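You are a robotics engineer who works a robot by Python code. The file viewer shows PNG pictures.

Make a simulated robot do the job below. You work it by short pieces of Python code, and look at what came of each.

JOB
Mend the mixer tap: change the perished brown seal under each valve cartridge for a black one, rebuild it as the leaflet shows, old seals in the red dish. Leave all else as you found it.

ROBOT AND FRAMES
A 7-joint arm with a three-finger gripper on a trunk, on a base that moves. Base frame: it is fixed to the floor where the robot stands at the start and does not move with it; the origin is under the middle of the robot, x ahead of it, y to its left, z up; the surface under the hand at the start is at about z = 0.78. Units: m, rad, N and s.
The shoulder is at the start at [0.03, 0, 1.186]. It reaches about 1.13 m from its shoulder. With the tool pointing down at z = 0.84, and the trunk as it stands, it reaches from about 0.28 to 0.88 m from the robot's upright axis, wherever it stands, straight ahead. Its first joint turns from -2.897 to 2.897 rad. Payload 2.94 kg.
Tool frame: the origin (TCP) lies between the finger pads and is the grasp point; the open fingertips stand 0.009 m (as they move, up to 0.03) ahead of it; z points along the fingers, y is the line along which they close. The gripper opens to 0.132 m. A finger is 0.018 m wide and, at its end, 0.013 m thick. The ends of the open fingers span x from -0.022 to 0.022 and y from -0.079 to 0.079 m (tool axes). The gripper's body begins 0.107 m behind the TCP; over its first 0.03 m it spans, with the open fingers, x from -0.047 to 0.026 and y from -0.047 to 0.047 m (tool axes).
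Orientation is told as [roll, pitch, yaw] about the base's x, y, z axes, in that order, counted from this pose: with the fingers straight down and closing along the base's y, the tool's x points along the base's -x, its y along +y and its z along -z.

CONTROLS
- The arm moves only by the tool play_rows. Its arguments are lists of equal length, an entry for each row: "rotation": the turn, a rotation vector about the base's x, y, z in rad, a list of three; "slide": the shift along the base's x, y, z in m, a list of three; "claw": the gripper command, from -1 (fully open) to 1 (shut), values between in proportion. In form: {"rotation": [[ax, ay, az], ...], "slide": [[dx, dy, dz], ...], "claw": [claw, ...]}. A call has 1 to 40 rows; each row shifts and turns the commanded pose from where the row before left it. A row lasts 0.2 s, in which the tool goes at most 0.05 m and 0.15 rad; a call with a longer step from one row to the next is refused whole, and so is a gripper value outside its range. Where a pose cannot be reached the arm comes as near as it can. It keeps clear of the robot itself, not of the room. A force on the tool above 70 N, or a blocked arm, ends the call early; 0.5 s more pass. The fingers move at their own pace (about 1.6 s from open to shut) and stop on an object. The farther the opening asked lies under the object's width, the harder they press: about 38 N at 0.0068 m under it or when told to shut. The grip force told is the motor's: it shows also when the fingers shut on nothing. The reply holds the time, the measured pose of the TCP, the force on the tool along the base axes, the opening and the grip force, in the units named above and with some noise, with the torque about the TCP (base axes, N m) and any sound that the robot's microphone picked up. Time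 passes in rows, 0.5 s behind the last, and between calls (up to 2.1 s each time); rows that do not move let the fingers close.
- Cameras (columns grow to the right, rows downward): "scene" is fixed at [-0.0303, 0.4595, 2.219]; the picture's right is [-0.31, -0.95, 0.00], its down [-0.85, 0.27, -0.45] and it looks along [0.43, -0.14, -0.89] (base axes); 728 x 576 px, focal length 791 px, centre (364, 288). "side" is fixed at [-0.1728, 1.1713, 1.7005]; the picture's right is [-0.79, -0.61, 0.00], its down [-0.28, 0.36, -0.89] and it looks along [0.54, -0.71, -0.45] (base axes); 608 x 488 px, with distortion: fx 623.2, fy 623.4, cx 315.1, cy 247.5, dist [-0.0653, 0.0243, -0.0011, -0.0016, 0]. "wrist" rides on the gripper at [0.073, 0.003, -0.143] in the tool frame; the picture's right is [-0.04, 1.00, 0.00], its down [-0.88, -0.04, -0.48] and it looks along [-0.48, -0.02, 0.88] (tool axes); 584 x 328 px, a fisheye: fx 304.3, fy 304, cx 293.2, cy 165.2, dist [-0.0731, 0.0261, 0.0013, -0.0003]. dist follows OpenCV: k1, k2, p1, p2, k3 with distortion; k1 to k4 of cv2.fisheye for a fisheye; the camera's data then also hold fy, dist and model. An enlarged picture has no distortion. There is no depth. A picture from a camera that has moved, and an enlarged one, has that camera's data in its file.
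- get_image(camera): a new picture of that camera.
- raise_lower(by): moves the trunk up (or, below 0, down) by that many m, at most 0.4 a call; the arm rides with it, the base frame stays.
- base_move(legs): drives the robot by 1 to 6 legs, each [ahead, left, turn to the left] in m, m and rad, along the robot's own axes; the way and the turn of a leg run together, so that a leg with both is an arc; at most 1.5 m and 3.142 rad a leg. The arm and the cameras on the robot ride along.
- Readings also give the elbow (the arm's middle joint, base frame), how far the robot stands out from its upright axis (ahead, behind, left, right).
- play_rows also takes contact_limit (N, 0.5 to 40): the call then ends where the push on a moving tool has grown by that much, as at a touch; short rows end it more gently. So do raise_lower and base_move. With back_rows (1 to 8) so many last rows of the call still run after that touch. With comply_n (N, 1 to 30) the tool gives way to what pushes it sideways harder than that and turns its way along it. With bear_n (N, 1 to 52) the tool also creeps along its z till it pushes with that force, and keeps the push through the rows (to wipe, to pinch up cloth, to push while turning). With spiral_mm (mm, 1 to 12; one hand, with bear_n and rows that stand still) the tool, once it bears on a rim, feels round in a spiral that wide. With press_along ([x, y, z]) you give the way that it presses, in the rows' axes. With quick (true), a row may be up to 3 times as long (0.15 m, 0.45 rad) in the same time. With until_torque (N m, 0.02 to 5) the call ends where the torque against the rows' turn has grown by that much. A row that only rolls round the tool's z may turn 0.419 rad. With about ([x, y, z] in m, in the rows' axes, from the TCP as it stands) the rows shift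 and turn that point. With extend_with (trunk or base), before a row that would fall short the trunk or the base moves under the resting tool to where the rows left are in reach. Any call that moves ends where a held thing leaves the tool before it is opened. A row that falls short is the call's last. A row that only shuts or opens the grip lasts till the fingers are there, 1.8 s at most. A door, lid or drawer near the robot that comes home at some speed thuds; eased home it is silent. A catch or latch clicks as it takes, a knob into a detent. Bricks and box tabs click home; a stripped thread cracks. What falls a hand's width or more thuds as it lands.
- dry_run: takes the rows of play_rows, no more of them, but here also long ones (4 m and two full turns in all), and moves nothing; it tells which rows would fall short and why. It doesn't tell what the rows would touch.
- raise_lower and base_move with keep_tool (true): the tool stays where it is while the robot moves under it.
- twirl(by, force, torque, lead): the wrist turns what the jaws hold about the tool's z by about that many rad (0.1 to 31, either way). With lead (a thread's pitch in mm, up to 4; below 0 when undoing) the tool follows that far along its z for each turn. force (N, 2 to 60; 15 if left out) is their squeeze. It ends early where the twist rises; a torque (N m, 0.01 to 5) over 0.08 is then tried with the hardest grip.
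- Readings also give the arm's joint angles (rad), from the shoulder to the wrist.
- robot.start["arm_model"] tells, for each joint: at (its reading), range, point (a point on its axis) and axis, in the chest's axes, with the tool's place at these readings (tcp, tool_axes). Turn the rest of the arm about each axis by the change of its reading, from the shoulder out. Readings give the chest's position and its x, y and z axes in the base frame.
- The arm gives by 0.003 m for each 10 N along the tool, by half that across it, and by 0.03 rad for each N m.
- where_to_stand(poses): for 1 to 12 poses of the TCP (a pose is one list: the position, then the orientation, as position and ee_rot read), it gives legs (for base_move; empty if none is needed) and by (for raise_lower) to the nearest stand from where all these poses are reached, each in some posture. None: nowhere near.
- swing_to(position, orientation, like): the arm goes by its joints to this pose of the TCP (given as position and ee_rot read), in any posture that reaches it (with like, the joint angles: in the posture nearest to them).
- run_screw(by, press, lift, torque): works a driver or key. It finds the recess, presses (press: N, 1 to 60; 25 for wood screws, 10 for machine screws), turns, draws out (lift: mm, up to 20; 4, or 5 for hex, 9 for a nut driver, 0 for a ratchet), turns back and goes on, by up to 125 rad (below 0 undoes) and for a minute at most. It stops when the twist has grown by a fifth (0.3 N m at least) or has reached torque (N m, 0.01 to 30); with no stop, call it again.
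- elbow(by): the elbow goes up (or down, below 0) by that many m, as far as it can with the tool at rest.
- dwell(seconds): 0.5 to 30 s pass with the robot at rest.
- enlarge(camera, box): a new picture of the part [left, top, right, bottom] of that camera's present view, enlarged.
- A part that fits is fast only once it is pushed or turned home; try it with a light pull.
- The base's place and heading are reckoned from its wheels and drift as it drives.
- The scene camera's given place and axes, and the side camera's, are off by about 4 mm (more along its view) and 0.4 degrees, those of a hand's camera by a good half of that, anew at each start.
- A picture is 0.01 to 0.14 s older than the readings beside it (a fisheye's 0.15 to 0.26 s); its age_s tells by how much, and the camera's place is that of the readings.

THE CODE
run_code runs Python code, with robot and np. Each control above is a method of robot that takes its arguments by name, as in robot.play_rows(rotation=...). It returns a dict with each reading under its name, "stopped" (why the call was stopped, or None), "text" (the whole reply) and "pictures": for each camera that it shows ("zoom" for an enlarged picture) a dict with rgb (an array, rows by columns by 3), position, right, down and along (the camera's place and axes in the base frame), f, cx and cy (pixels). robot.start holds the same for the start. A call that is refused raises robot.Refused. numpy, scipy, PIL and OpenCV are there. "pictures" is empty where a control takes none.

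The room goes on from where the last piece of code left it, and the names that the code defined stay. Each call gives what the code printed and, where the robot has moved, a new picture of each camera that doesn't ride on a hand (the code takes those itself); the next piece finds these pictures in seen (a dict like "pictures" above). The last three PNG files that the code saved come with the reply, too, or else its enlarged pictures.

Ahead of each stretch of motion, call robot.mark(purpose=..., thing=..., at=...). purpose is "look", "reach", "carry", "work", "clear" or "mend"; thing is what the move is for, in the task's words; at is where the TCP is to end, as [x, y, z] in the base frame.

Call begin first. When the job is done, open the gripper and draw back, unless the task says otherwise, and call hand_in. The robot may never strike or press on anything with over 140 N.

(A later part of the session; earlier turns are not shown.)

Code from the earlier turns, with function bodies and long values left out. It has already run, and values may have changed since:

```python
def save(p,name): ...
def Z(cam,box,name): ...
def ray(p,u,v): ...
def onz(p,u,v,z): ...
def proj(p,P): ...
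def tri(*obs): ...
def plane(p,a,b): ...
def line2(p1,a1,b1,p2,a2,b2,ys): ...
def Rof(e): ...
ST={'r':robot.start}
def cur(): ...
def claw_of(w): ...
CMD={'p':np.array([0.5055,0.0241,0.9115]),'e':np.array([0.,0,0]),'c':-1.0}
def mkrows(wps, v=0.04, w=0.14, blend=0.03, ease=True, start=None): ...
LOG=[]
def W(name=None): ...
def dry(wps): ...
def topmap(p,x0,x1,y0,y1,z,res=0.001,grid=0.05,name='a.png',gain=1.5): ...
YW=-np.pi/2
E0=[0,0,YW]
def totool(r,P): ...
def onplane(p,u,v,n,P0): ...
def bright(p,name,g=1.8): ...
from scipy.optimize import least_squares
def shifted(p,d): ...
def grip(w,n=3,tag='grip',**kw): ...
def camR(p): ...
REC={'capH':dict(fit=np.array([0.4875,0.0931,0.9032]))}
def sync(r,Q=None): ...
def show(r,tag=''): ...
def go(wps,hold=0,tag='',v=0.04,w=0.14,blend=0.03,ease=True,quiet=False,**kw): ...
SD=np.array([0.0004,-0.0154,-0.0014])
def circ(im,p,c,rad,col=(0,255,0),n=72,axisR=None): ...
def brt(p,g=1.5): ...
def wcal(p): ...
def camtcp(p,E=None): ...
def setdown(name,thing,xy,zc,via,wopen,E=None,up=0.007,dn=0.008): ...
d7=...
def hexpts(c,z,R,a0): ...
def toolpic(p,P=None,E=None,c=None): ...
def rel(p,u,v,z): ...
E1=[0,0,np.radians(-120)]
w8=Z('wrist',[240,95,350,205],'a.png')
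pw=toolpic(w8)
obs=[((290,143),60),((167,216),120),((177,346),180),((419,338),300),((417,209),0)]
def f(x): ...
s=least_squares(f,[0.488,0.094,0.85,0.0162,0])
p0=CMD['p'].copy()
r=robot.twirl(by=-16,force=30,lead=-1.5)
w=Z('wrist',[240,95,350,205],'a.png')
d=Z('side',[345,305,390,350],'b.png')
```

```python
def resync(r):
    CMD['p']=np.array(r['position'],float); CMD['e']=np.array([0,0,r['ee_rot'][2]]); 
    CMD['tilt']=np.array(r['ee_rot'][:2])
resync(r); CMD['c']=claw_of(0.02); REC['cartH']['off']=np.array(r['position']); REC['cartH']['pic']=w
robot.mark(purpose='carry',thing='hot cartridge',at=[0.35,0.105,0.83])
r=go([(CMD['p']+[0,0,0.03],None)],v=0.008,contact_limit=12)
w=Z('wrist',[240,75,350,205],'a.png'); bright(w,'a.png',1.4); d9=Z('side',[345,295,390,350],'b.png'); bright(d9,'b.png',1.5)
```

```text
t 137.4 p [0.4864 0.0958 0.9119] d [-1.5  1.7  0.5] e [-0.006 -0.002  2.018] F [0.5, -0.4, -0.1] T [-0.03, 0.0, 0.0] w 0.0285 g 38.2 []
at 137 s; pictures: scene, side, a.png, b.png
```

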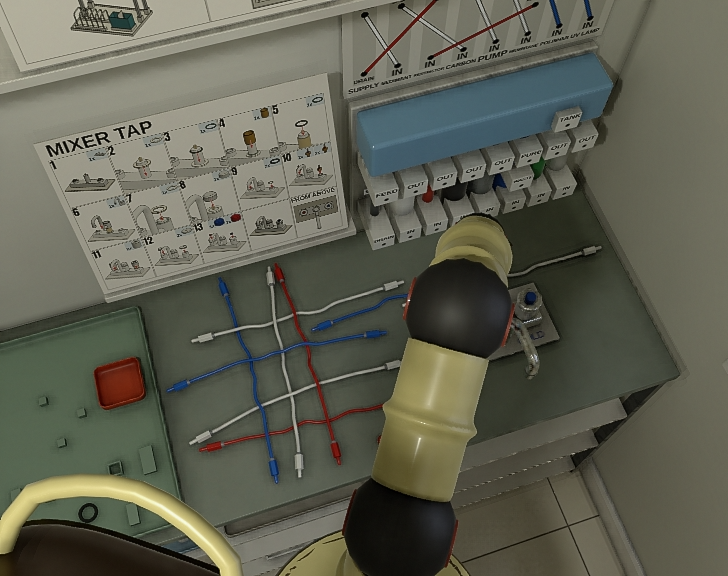

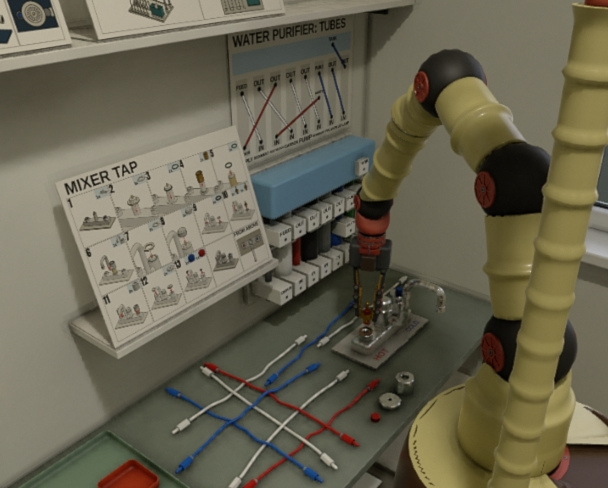

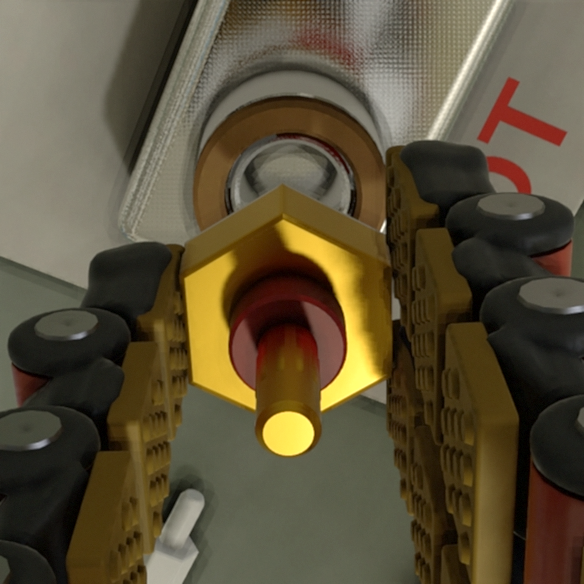

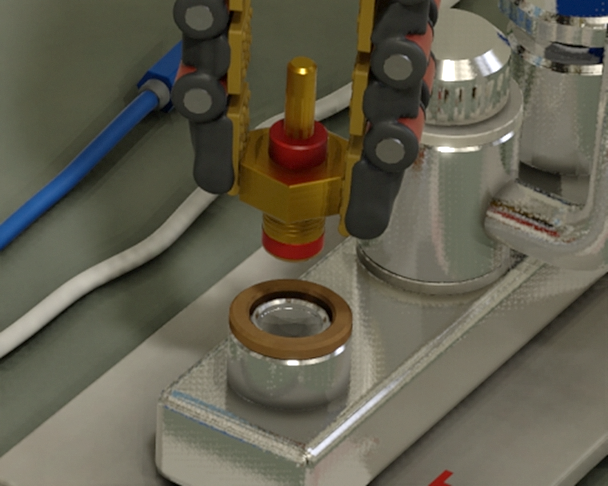

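```python
xy=[0.352,0.104]; p0=CMD['p'].copy()
ok=setdown('cartH','hot cartridge',xy,0.8307,[([p0[0],p0[1],0.945],[0,0,1.6]),([0.43,0.125,0.95],[0,0,0.0]),([*xy,0.92],[0,0,-1.4]),([*xy,0.87],E0)],0.042)
w=Z('wrist',[240,95,350,205],'a.png'); bright(w,'a.png',1.4); REC['cartH']['picspot']=w
d=Z('side',[385,340,445,400],'b.png'); bright(d,'b.png',1.5)
```

```text
carry t 143.3 p [0.3513 0.1025 0.8368] d [-0.7 -1.5 -0.9] e [-0.008 -0.002 -1.57 ] F [-0.4, 0.3, -1.3] T [-0.01, 0.02, -0.02] w 0.0285 g 37.8 [] 
touch t 145.0 p [0.353  0.1033 0.8312] d [ 1.  -0.7  0. ] e [-0.008 -0.002 -1.566] F [0.6, -0.7, -0.8] T [0.01, 0.01, -0.01] w 0.0285 g 37.8 [] STOP stopped in row 6: the force on the tool changed by as much as was asked; the commanded pose now lies on the row's line, as far along as the tool got
open t 146.0 p [0.353  0.1037 0.8315] d [ 1.  -0.3  0.3] e [-0.008 -0.001 -1.566] F [-0.3, -0.1, 0.1] T [-0.02, -0.03, -0.01] w 0.0421 g 0.1 ['mean force: [-0.05, 0.04, -0.34]']
at 146 s; pictures: scene, side, a.png, b.png
```

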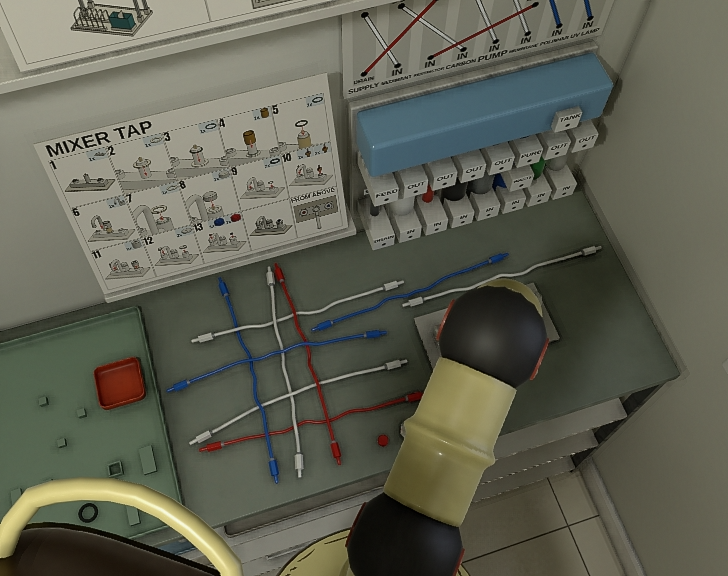

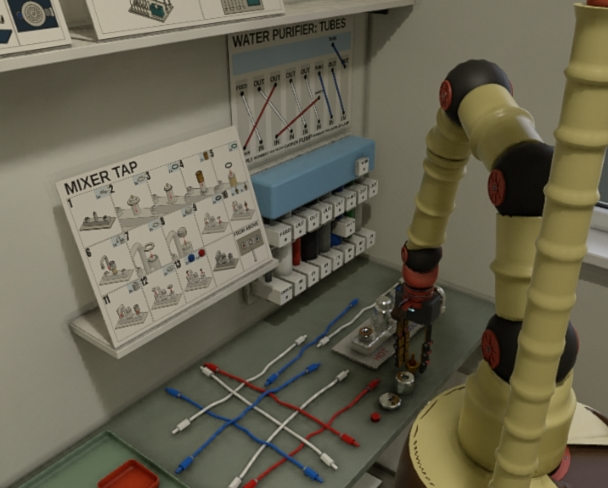

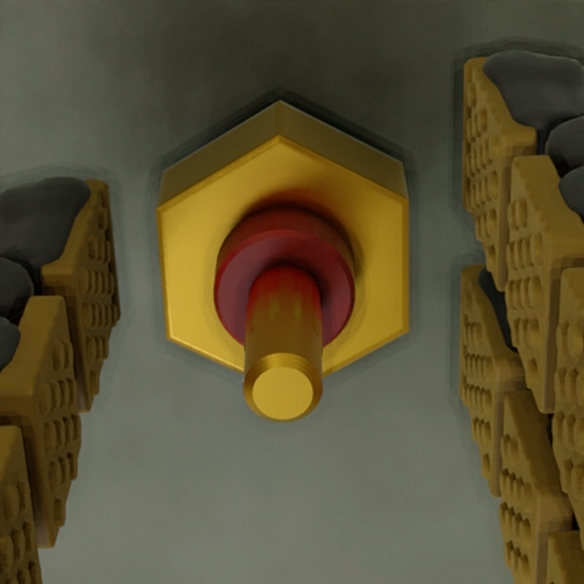

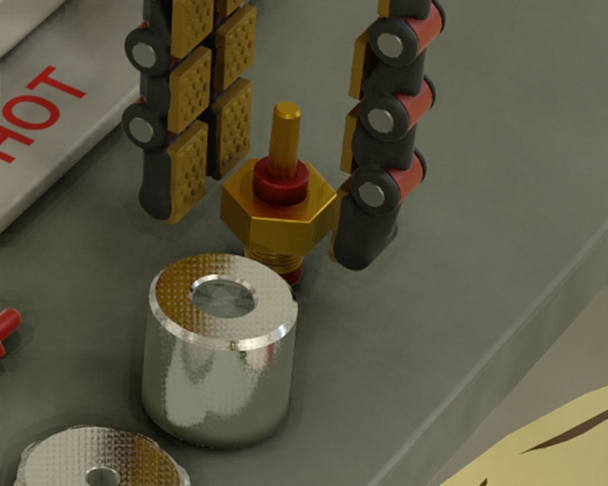

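```python
CMD['e']=np.array([-0.006,-0.002,YW])
AC=np.array([0.4868,-0.0570])
robot.mark(purpose='reach',thing='blue cap',at=[*AC,0.903])
r=go([([0.352,0.104,0.92],E0),([0.50,0.095,0.96],E0,claw_of(0.032)),([0.50,-0.03,0.96],E0),([*AC,0.945],E0),([*AC,0.912],E0)],blend=0.03,hold=1)
w10=Z('wrist',[240,95,340,195],'a.png'); bright(w10,'a.png'); d=Z('side',[378,272,422,316],'b.png'); bright(d,'b.png',1.5)
```

```text
t 149.1 p [ 0.4846 -0.0557  0.9117] d [-2.2  1.3 -0.3] e [-0.004  0.003 -1.569] F [0.2, 0.1, 0.1] T [0.01, 0.01, 0.01] w 0.0312 g 0.1 []
at 149 s; pictures: scene, side, a.png, b.png
```

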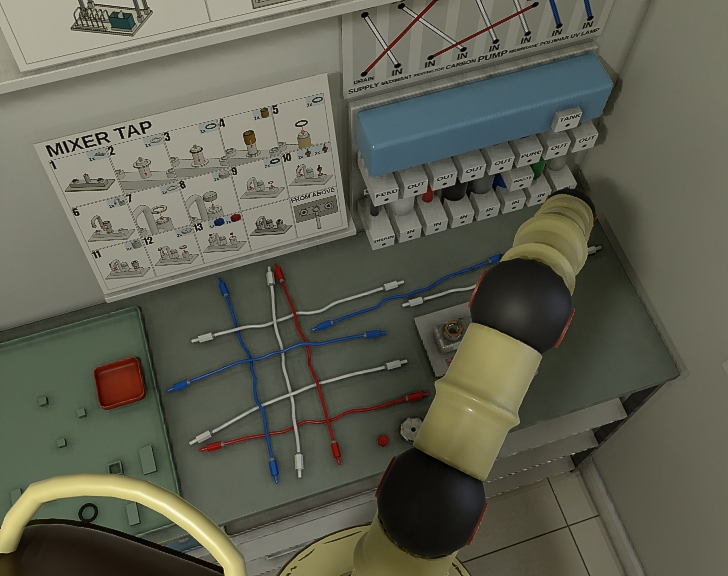

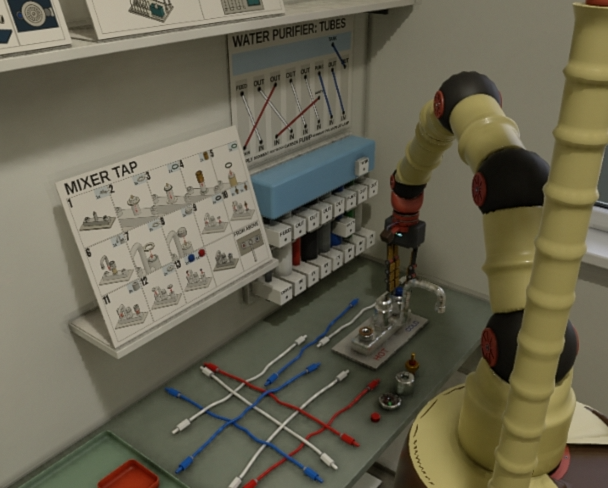

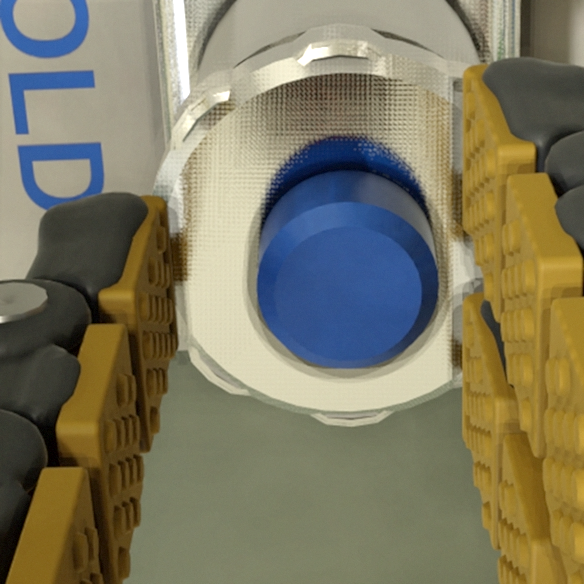

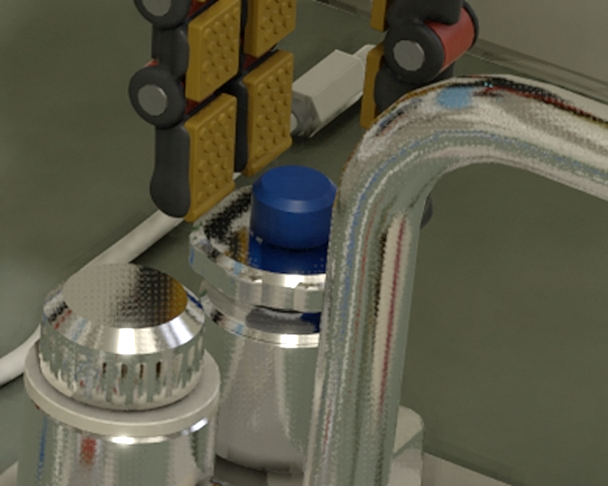

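```python
o=rel(w10,348,294,0.8856); print(o)
AC=CMD['p'][:2]+o[:2]-[0.0004,0]
r=go([([*AC,0.9037],E0,claw_of(0.028))],v=0.01,contact_limit=6)
r=grip(0.015)
w=Z('wrist',[240,95,340,195],'a.png'); bright(w,'a.png'); REC['capC']=dict(fit=CMD['p'].copy(),fitm=np.array(r['position']),pic=w,w=r['width'])
robot.mark(purpose='work',thing='blue cap',at=[*AC,0.917])
r=go([([*AC,0.9165],E0)],v=0.003,ease=False,contact_limit=16)
d=Z('side',[378,272,422,316],'b.png'); bright(d,'b.png',1.5)
```

```text
[ 0.0032 -0.0021 -0.0264]
 t 150.3 p [ 0.4893 -0.0578  0.9041] d [-0.1  1.1 -0.3] e [-0.006  0.003 -1.569] F [0.0, 0.3, 1.2] T [-0.02, -0.07, -0.02] w 0.0275 g 0.6 [] STOP stopped in row 1: the force on the tool changed by as much as was asked; the commanded pose now lies on the row's line, as far along as the tool got
grip t 151.9 p [ 0.4869 -0.0579  0.9052] d [-2.5  1.   0.8] e [-0.004  0.003 -1.569] F [-2.9, -0.6, 0.8] T [-0.05, 0.17, 0.0] w 0.0189 g 18.3 ['mean force: [-1.04, -0.4, 0.13]'] 
 t 153.4 p [ 0.4895 -0.0591  0.9151] d [-0.1  0.  -1.4] e [ 0.001  0.002 -1.569] F [-0.3, 1.0, -0.1] T [0.01, 0.02, 0.01] w 0.0188 g 18.5 ['heard: pop']
at 153 s; pictures: scene, side, a.png, b.png
```

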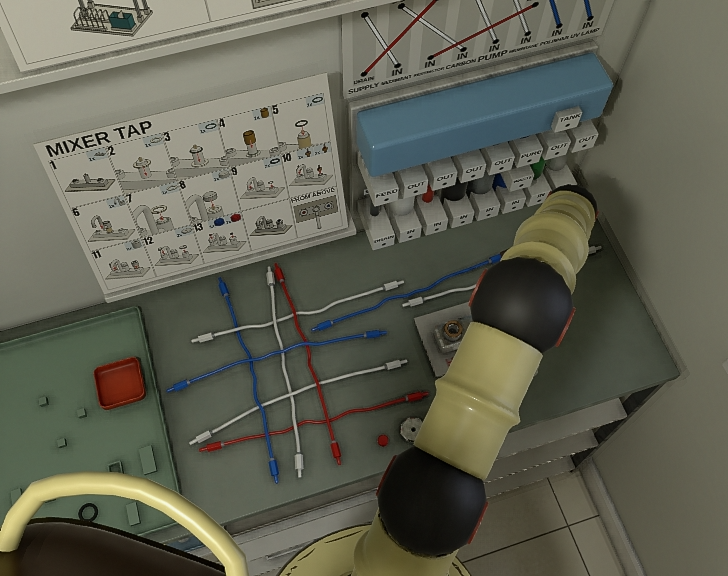

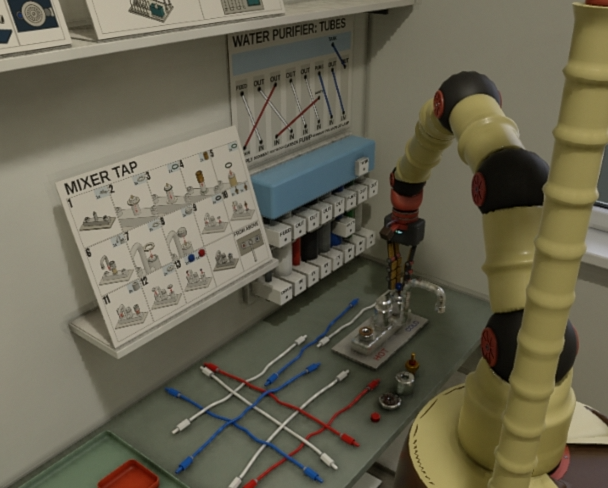

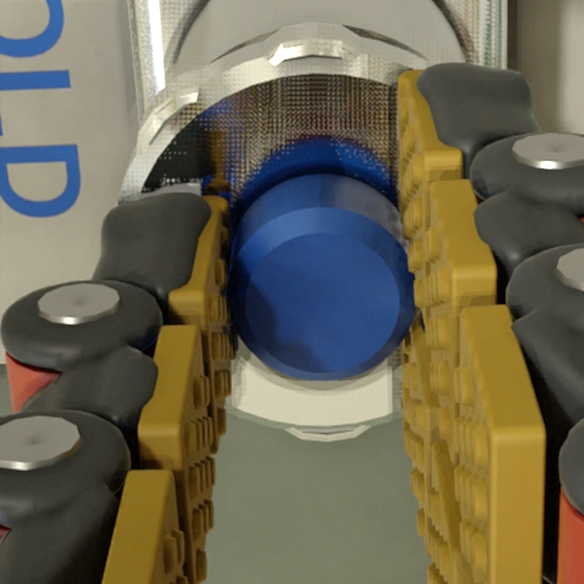

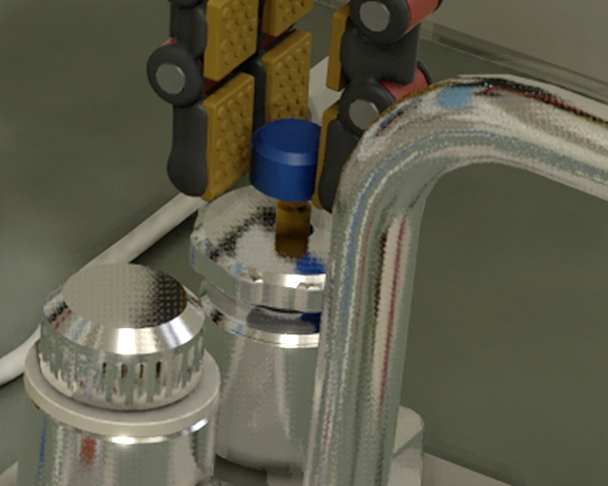

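```python
AC=np.array([0.4882,-0.0585])
xy=[0.39,-0.215]
ok=setdown('capC','blue cap',xy,0.8095,[([*AC,0.945],E0),([0.43,-0.17,0.925],E0),([*xy,0.88],E0)],0.031)
w=Z('wrist',[240,95,340,195],'c.png'); bright(w,'c.png'); REC['capC']['picspot']=w
if ok:
    robot.mark(purpose='reach',thing='cold handle',at=[*AC,0.896])
    r=go([([*xy,0.88],E0,claw_of(0.035)),([0.44,-0.15,0.94],E0,claw_of(0.06)),([*AC,0.955],E0),([*AC,0.922],E0)],blend=0.03,hold=1)
    w11=Z('wrist',[245,90,345,190],'a.png'); bright(w11,'a.png',1.4)
```

```text
carry t 155.6 p [ 0.3878 -0.2146  0.8152] d [-2.2  0.4 -1.3] e [ 0.001  0.002 -1.569] F [-0.7, -0.2, -0.3] T [-0.01, -0.01, 0.0] w 0.0188 g 18.0 [] 
touch t 157.1 p [ 0.3887 -0.2153  0.8087] d [-1.3 -0.3  0. ] e [ 0.001  0.002 -1.569] F [-0.1, -1.4, 0.2] T [-0.01, 0.04, -0.02] w 0.0188 g 17.9 [] STOP stopped in row 5: the force on the tool changed by as much as was asked; the commanded pose now lies on the row's line, as far along as the tool got
open t 158.0 p [ 0.388  -0.2158  0.8102] d [-2.  -0.8  1.5] e [-0.001  0.002 -1.569] F [-1.3, -1.1, 1.5] T [0.01, -0.03, -0.04] w 0.0307 g 0.0 ['mean force: [-0.36, 0.01, 1.08]'] 
 t 160.4 p [ 0.4857 -0.0576  0.9218] d [-2.5  0.9 -0.2] e [-0.004  0.002 -1.568] F [-1.1, -0.4, -0.5] T [-0.02, -0.02, 0.0] w 0.0596 g 0.0 []
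at 160 s; pictures: scene, side, c.png, a.png
```

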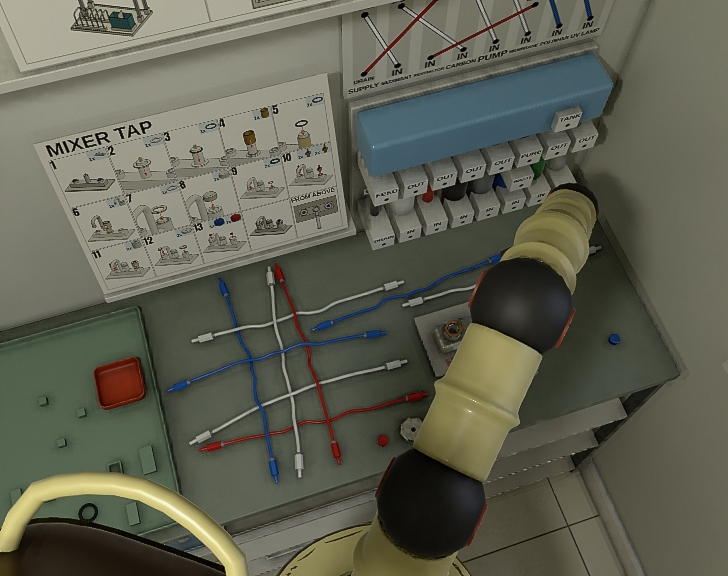

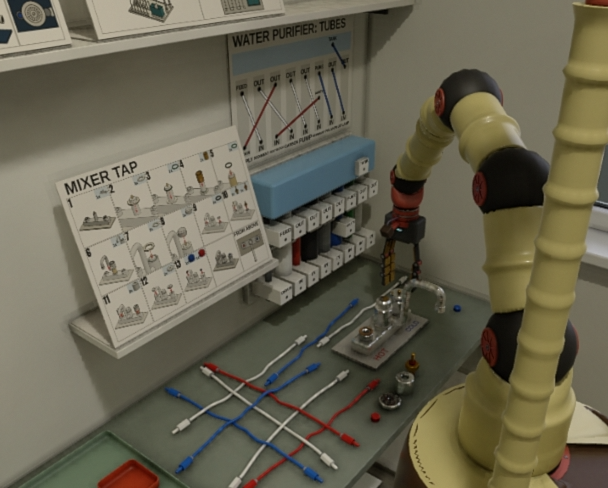

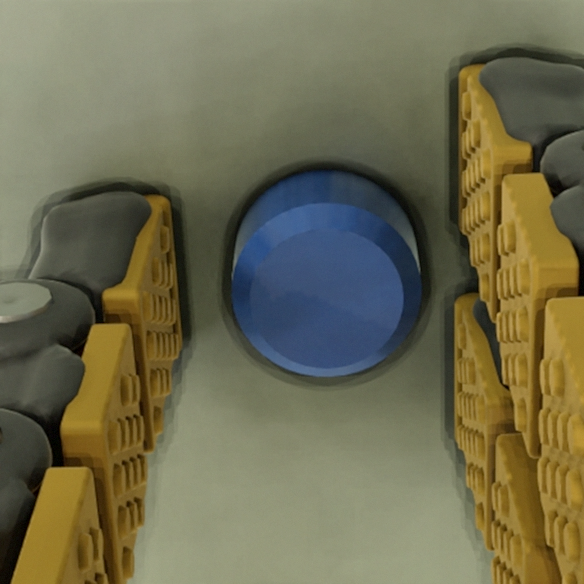

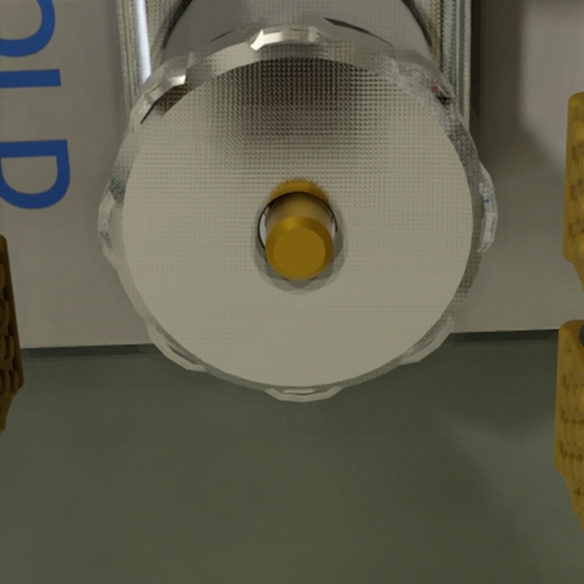

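```python
o=rel(w11,299,252,0.8805); print(o)
AC=CMD['p'][:2]+o[:2]-[0.0007,0]
r=go([([*AC,0.8958],E0,claw_of(0.056))],v=0.015)
r=grip(0.039,n=2)
w=Z('wrist',[235,85,355,205],'a.png'); bright(w,'a.png',1.4); REC['handleC']=dict(fit=CMD['p'].copy(),fitm=np.array(r['position']),pic=w,w=r['width'])
ok=r['finger_force']>8
if ok:
    robot.mark(purpose='work',thing='cold handle',at=[*AC,0.922])
    r=go([([*AC,0.922],E0)],v=0.005,ease=False,contact_limit=14); ok=not r['stopped']
xy=[0.39,-0.153]
ok=ok and setdown('handleC','cold handle',xy,0.8163,[([*AC,0.95],E0),([0.43,-0.135,0.93],E0),([*xy,0.88],E0)],0.056)
w=Z('wrist',[235,85,355,205],'c.png'); bright(w,'c.png',1.4); REC['handleC']['picspot']=w
if ok:
    robot.mark(purpose='reach',thing='cold shroud',at=[*AC,0.862])
    r=go([([*xy,0.88],E0),([0.44,-0.125,0.94],E0),([*AC,0.955],E0),([*AC,0.92],E0)],blend=0.03,hold=1)
    w12=Z('wrist',[245,80,345,180],'b.png'); bright(w12,'b.png',1.4)
```

```text
[ 0.0014  0.0002 -0.0415]
 t 161.7 p [ 0.4882 -0.0574  0.8951] d [-0.7  0.9 -0.7] e [-0.004  0.005 -1.568] F [1.2, -0.5, -0.2] T [-0.02, 0.01, 0.01] w 0.0565 g 0.2 [] 
grip t 163.3 p [ 0.4878 -0.0571  0.8952] d [-1.1  1.2 -0.6] e [ 0.002  0.007 -1.568] F [0.0, 0.9, -0.1] T [0.03, -0.01, -0.03] w 0.0437 g 22.8 ['mean force: [0.04, 0.13, -0.07]'] 
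 t 164.9 p [ 0.4868 -0.0587  0.9213] d [-2.1 -0.4 -0.7] e [ 0.002  0.005 -1.568] F [0.3, 0.4, -1.0] T [-0.01, 0.03, -0.01] w 0.0437 g 22.5 [] 
carry t 167.0 p [ 0.3887 -0.1513  0.8234] d [-1.3  1.7  0.1] e [-0.002  0.002 -1.568] F [-0.4, -0.4, 0.0] T [0.01, 0.01, 0.0] w 0.0437 g 21.9 [] 
touch t 168.6 p [ 0.3887 -0.1523  0.815 ] d [-1.3  0.7  0. ] e [-0.002  0.002 -1.568] F [-0.2, 0.3, 0.4] T [0.02, 0.0, 0.03] w 0.0437 g 21.9 [] STOP stopped in row 6: the force on the tool changed by as much as was asked; the commanded pose now lies on the row's line, as far along as the tool got
open t 169.3 p [ 0.3873 -0.1531  0.8154] d [-2.7 -0.1  0.4] e [-0.004  0.004 -1.568] F [0.7, 1.0, 0.3] T [0.01, -0.01, -0.02] w 0.0559 g 0.1 ['mean force: [0.0, 0.17, 0.21]'] 
 t 171.5 p [ 0.4869 -0.0562  0.9213] d [-2.   2.1  1.3] e [-0.004  0.002 -1.568] F [-0.9, -0.1, -0.3] T [0.01, 0.02, -0.02] w 0.0559 g 0.0 []
at 172 s; pictures: scene, side, a.png, c.png, b.png
```

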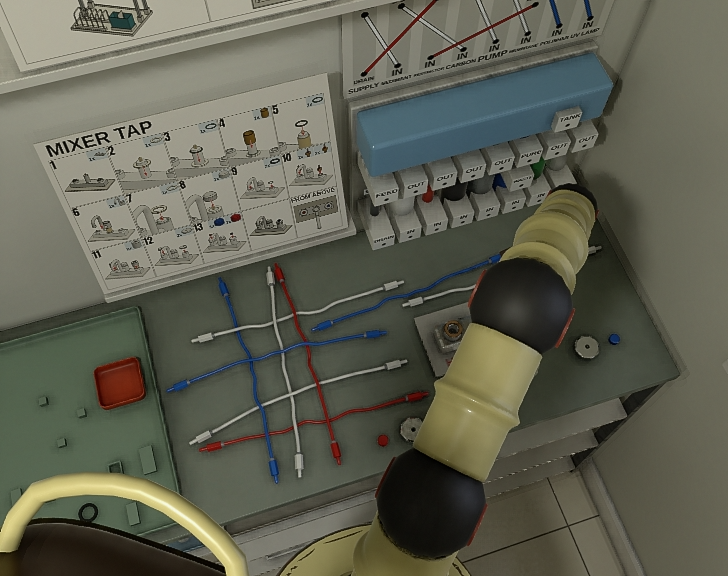

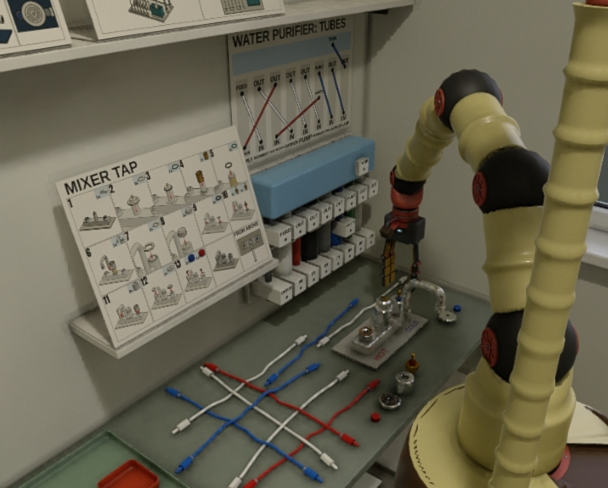

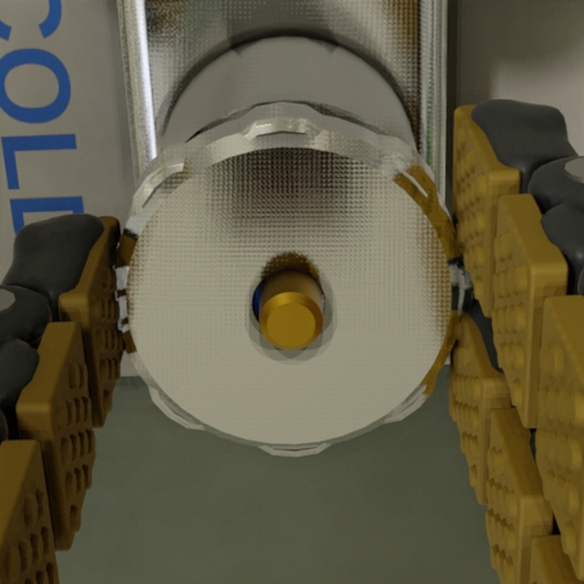

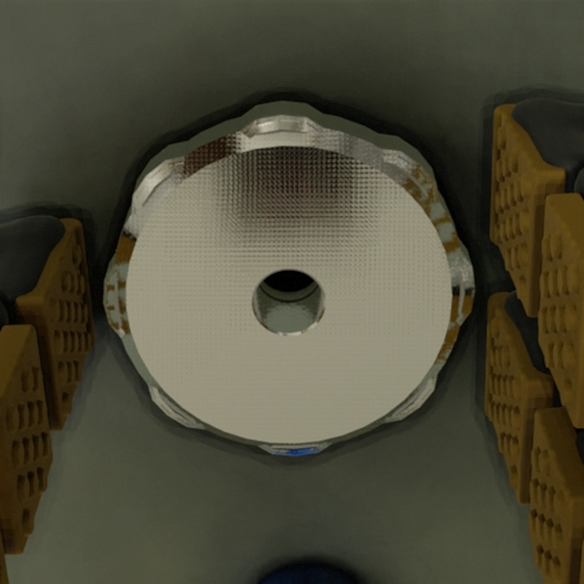

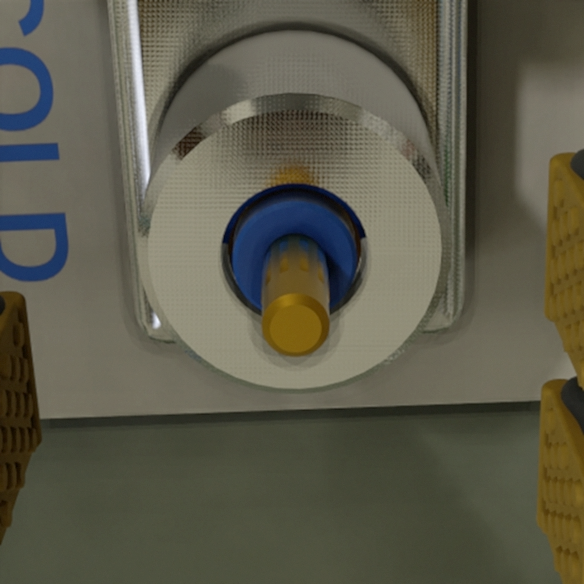

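```python
o=rel(w12,296,326,0.8805); print(o)
AC=CMD['p'][:2]+o[:2]-[0.0005,0]
r=go([([*AC,0.862],E0,claw_of(0.052))],v=0.02)
r=grip(0.036,n=2)
w=Z('wrist',[235,85,355,225],'a.png'); bright(w,'a.png',1.4); REC['shroudC']=dict(fit=CMD['p'].copy(),fitm=np.array(r['position']),pic=w,w=r['width'])
ok=r['finger_force']>8
if ok:
    robot.mark(purpose='work',thing='cold shroud',at=[*AC,0.935])
    r=go([([*AC,0.935],E0)],v=0.02,contact_limit=14); ok=not r['stopped']
xy=[0.49,-0.217]
ok=ok and setdown('shroudC','cold shroud',xy,0.822,[([*AC,0.96],E0),([*xy,0.92],E0)],0.053)
w=Z('wrist',[235,85,355,225],'c.png'); bright(w,'c.png',1.4); REC['shroudC']['picspot']=w
if ok:
    robot.mark(purpose='reach',thing='cold cartridge',at=[*AC,0.871])
    r=go([([*xy,0.91],E0),([*AC,0.955],E0,claw_of(0.044)),([*AC,0.92],E0)],blend=0.03,hold=1)
    w13=Z('wrist',[245,75,345,175],'b.png'); bright(w13,'b.png',1.4)
```

```text
[ 0.001  -0.0007 -0.0395]
 t 173.0 p [ 0.4871 -0.0592  0.8632] d [-2.3 -0.2  1.2] e [-0.002 -0.001 -1.569] F [0.5, -0.5, 0.0] T [-0.02, -0.04, 0.0] w 0.0523 g 0.1 [] 
grip t 174.3 p [ 0.4873 -0.0595  0.8633] d [-2.1 -0.5  1.3] e [-0.003  0.001 -1.569] F [0.2, 0.0, -0.4] T [0.02, -0.08, 0.01] w 0.04 g 17.8 ['mean force: [-0.13, -0.2, -0.1]'] 
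 t 177.9 p [ 0.4885 -0.0579  0.9376] d [-0.9  1.1  2.6] e [-0.003  0.001 -1.569] F [0.1, 1.0, -0.8] T [0.02, 0.02, 0.02] w 0.04 g 17.3 [] 
carry t 180.0 p [ 0.4887 -0.2185  0.8294] d [-1.3 -1.5  0.4] e [-0.003  0.001 -1.569] F [-0.2, 0.7, -0.7] T [0.01, 0.02, 0.0] w 0.04 g 18.1 [] 
touch t 181.6 p [ 0.4878 -0.2171  0.8225] d [-2.2 -0.1  0. ] e [-0.003  0.001 -1.569] F [-0.5, -0.5, -0.7] T [0.01, -0.05, -0.04] w 0.04 g 17.9 [] STOP stopped in row 6: the force on the tool changed by as much as was asked; the commanded pose now lies on the row's line, as far along as the tool got
open t 182.6 p [ 0.4876 -0.2175  0.8221] d [-2.4 -0.5 -0.4] e [-0.005  0.002 -1.569] F [0.2, -0.5, 0.0] T [-0.01, 0.01, -0.02] w 0.0533 g 0.0 ['mean force: [-0.08, -0.08, -0.12]'] 
 t 185.3 p [ 0.4877 -0.0565  0.9193] d [-1.7  2.5 -0.7] e [-0.006  0.004 -1.57 ] F [-0.1, 0.8, 0.4] T [0.03, 0.01, 0.0] w 0.0438 g 0.0 []
at 185 s; pictures: scene, side, a.png, c.png, b.png
```

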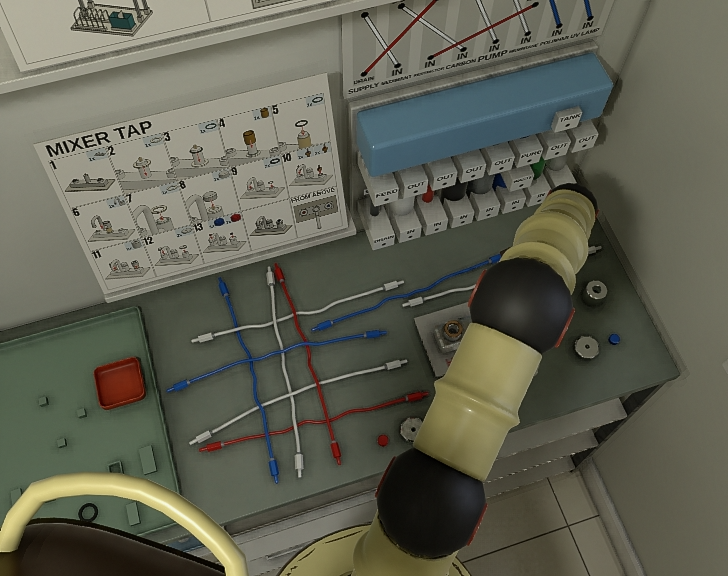

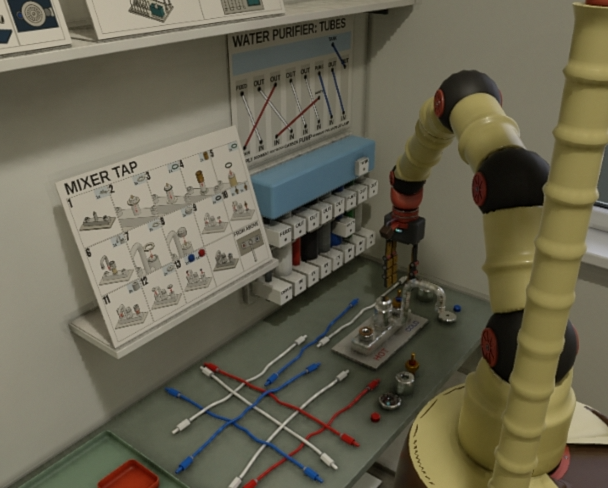

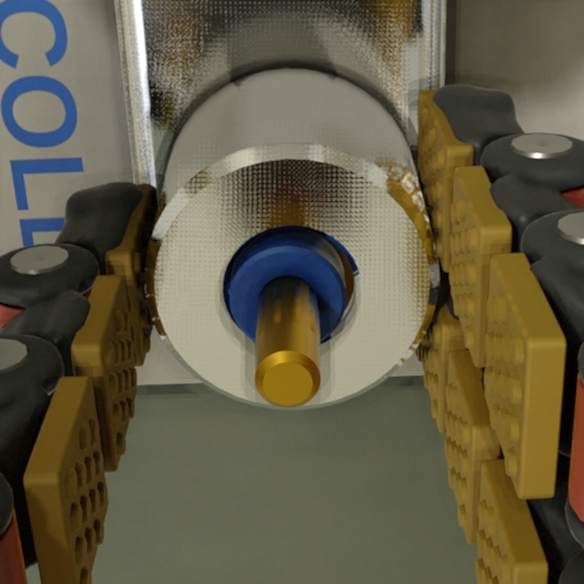

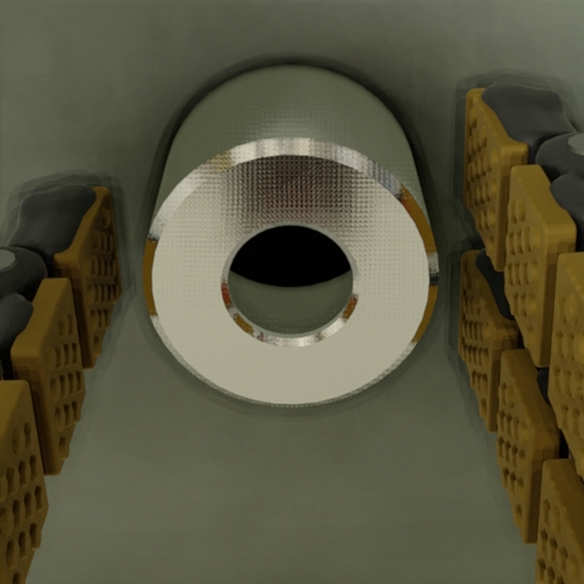

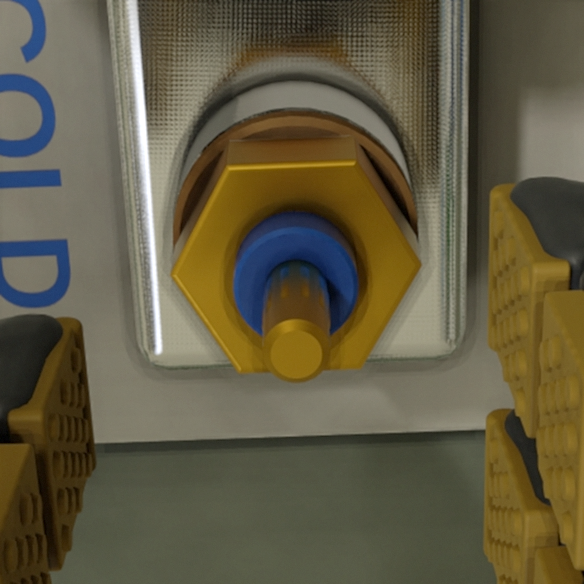

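```python
o=rel(w13,296,354,0.8805); print(o)
AC=CMD['p'][:2]+o[:2]-[0.0005,-0.0008]
r=go([([*AC,0.895],E1,claw_of(0.042)),([*AC,0.8712],E1,claw_of(0.04))],v=0.015,blend=0.01)
w14=Z('wrist',[240,95,350,205],'c.png'); bright(w14,'c.png',1.4)
r=grip(0.02,n=2)
w=Z('wrist',[240,95,350,205],'a.png'); bright(w,'a.png',1.4)
REC['cartC']=dict(fit=CMD['p'].copy(),fitm=np.array(r['position']),pic0=w)
dC0=Z('side',[378,280,422,324],'b.png'); bright(dC0,'b.png',1.5)
```

```text
[ 0.001  -0.0005 -0.0395]
 t 187.3 p [ 0.4889 -0.0576  0.8703] d [-1.   1.1 -0.9] e [ 0.     0.    -2.095] F [0.6, -0.5, -0.3] T [0.03, 0.02, 0.01] w 0.0413 g 0.1 [] 
grip t 189.0 p [ 0.4884 -0.0573  0.8703] d [-1.5  1.4 -0.9] e [-0.005  0.001 -2.093] F [-2.0, 2.0, 0.4] T [-0.05, -0.05, -0.13] w 0.0287 g 37.0 ['mean force: [-1.4, 0.84, 0.15]']
at 189 s; pictures: scene, side, c.png, a.png, b.png
```

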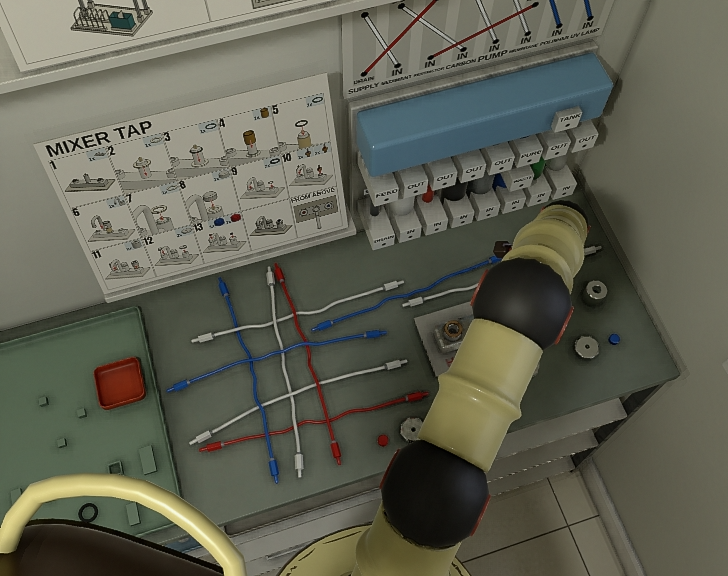

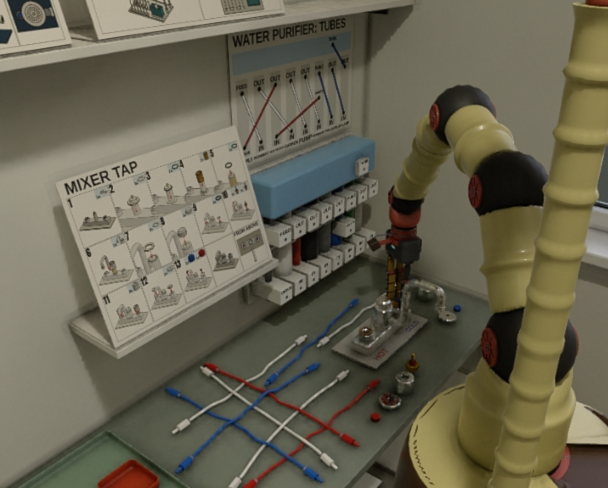

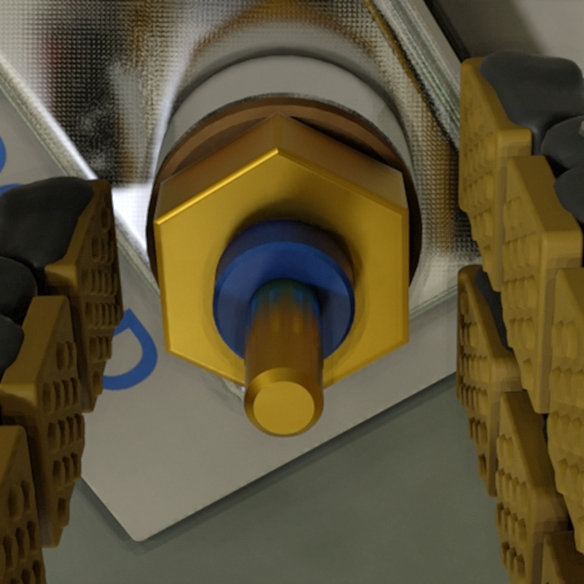

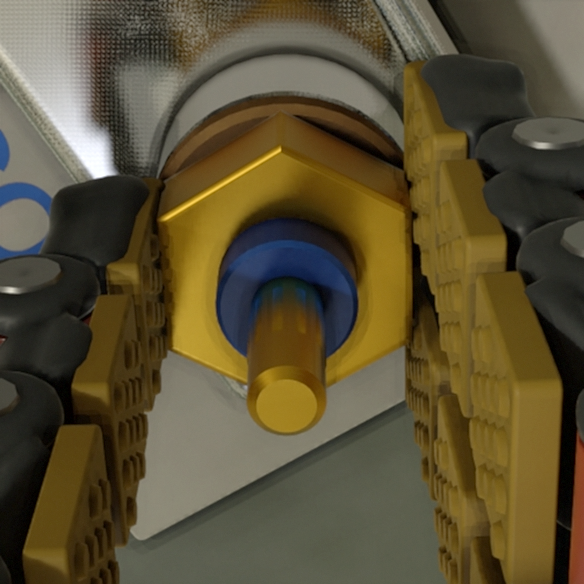

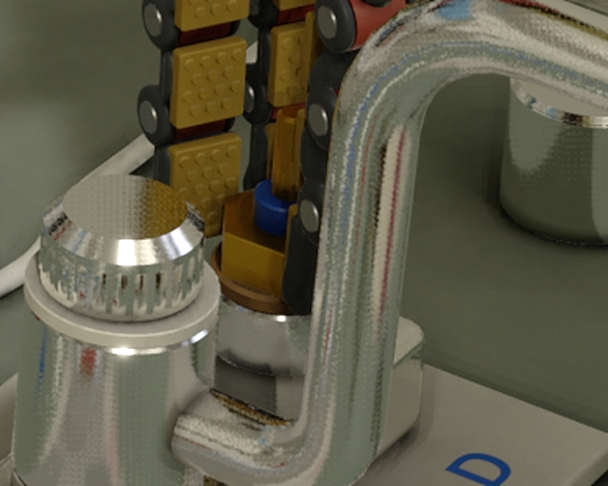

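```python
robot.mark(purpose='work',thing='cold cartridge',at=[0.4884,-0.0573,0.88])
r=robot.twirl(by=-26,force=30,torque=1.5,lead=-1.5); ST['r']=r; print(r['text'])
w=Z('wrist',[240,95,350,205],'a.png'); bright(w,'a.png',1.4); d=Z('side',[378,280,422,324],'b.png'); bright(d,'b.png',1.5)
```

```text
time_s: 251.3
position: [0.4876, -0.0568, 0.8738]
ee_rot: [0.005, 0.01, 1.749]
wrist_force: [-0.9, -0.4, 1.1]
mean force: [-0.61, -0.42, -0.07]
ft_torque: [0.0, 0.0, 0.0]
width: 0.044
finger_force: 0.0
joint angles: [0.784, 0.623, 0.529, 1.248, -0.014, 0.728, -2.525]
elbow: [0.2634, 0.1678, 1.4206]
trunk travel left (down, up): [-0.253, 0.287]
robot x, y, heading: [-0.0094, 0.4162, 0.004]
stands out: [0.569, 0.292, 0.27, 0.567]
chest position: [-0.0088, 0.4135, 1.1884]
chest axes: [[1.0, -0.0007, -0.0044], [0.0007, 1.0, 0.003], [0.0044, -0.003, 1.0]]
fingers rolled: -16.406
strokes: 6
at 251 s; pictures: scene, side, a.png, b.png
```

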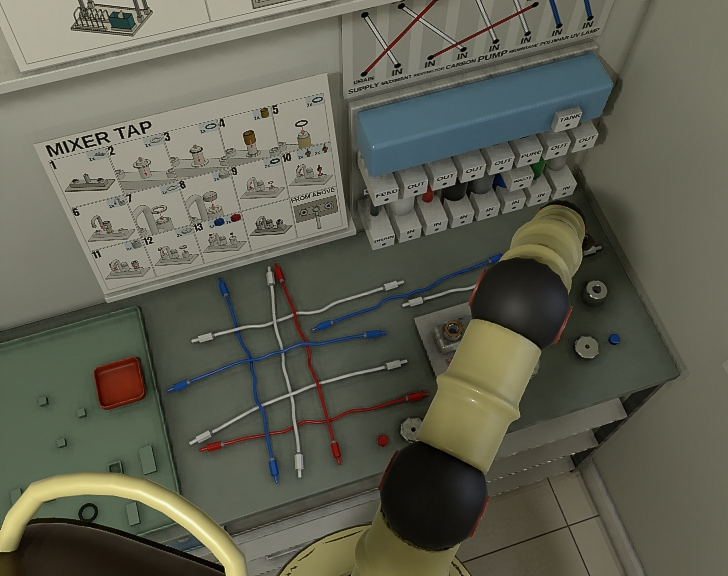

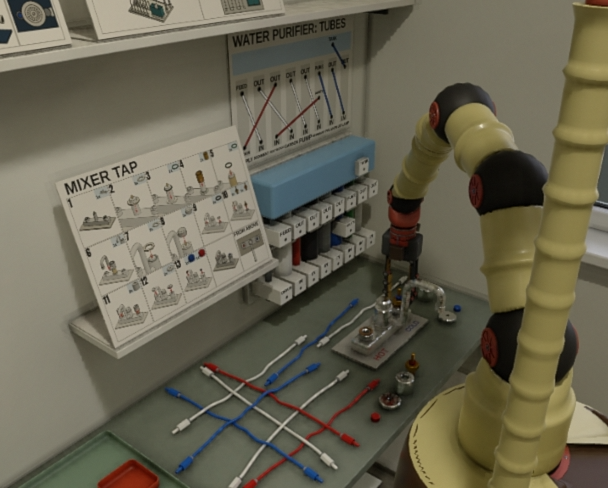

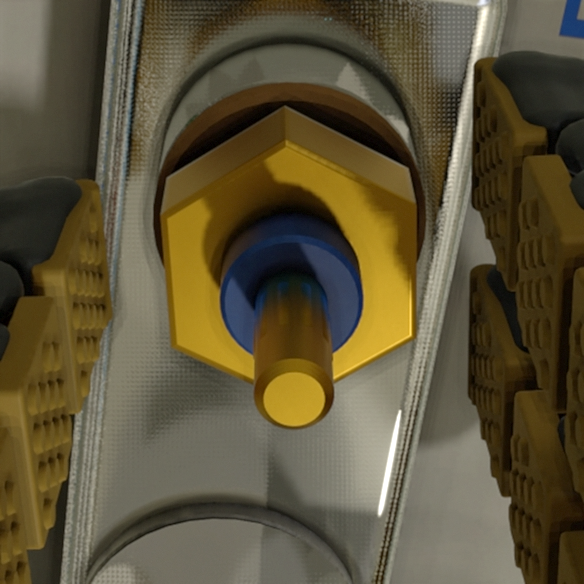

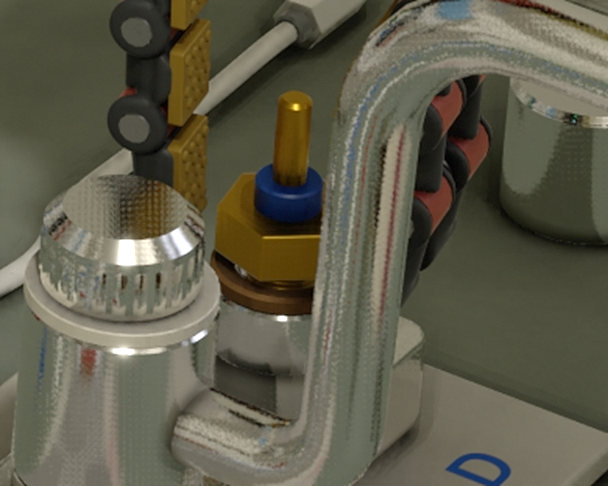

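```python
def roll(dyaw,dz=0,step=0.38,claw=None,**kw):
    n=int(np.ceil(abs(dyaw)/step)); c=CMD['c'] if claw is None else claw
    r=robot.play_rows(rotation=[[0,0,dyaw/n]]*n,slide=[[0,0,dz/n]]*n,claw=[c]*n,**kw); ST['r']=r; LOG.append(r['text'])
    y0=CMD['e'][2]; CMD['c']=c
    if r['stopped']:
        y=r['ee_rot'][2]; y+=2*np.pi*np.round((y0+dyaw/2-y)/(2*np.pi)); fr=np.clip((y-y0)/dyaw,0,1)
    else: fr=1
    CMD['e']=np.array([CMD['e'][0],CMD['e'][1],y0+dyaw*fr]); CMD['p']=CMD['p']+[0,0,dz*fr]; show(r,'roll'); return r
CMD['p']=np.array([0.4880,-0.0570,0.8740]); CMD['e']=np.array([0.0,0.0,1.749]); CMD['c']=claw_of(0.044)
try:
    r=roll(-np.pi,claw=claw_of(0.04))
except robot.Refused as ex: print(ex)
w=Z('wrist',[240,95,350,205],'a.png'); bright(w,'a.png',1.4)
```

```text
roll t 253.6 p [ 0.4873 -0.0571  0.875 ] d [-0.7 -0.1  1. ] e [ 0.001  0.019 -1.388] F [0.2, -0.2, -0.2] T [-0.02, 0.02, -0.01] w 0.0406 g 0.0 []
at 254 s; pictures: scene, side, a.png
```

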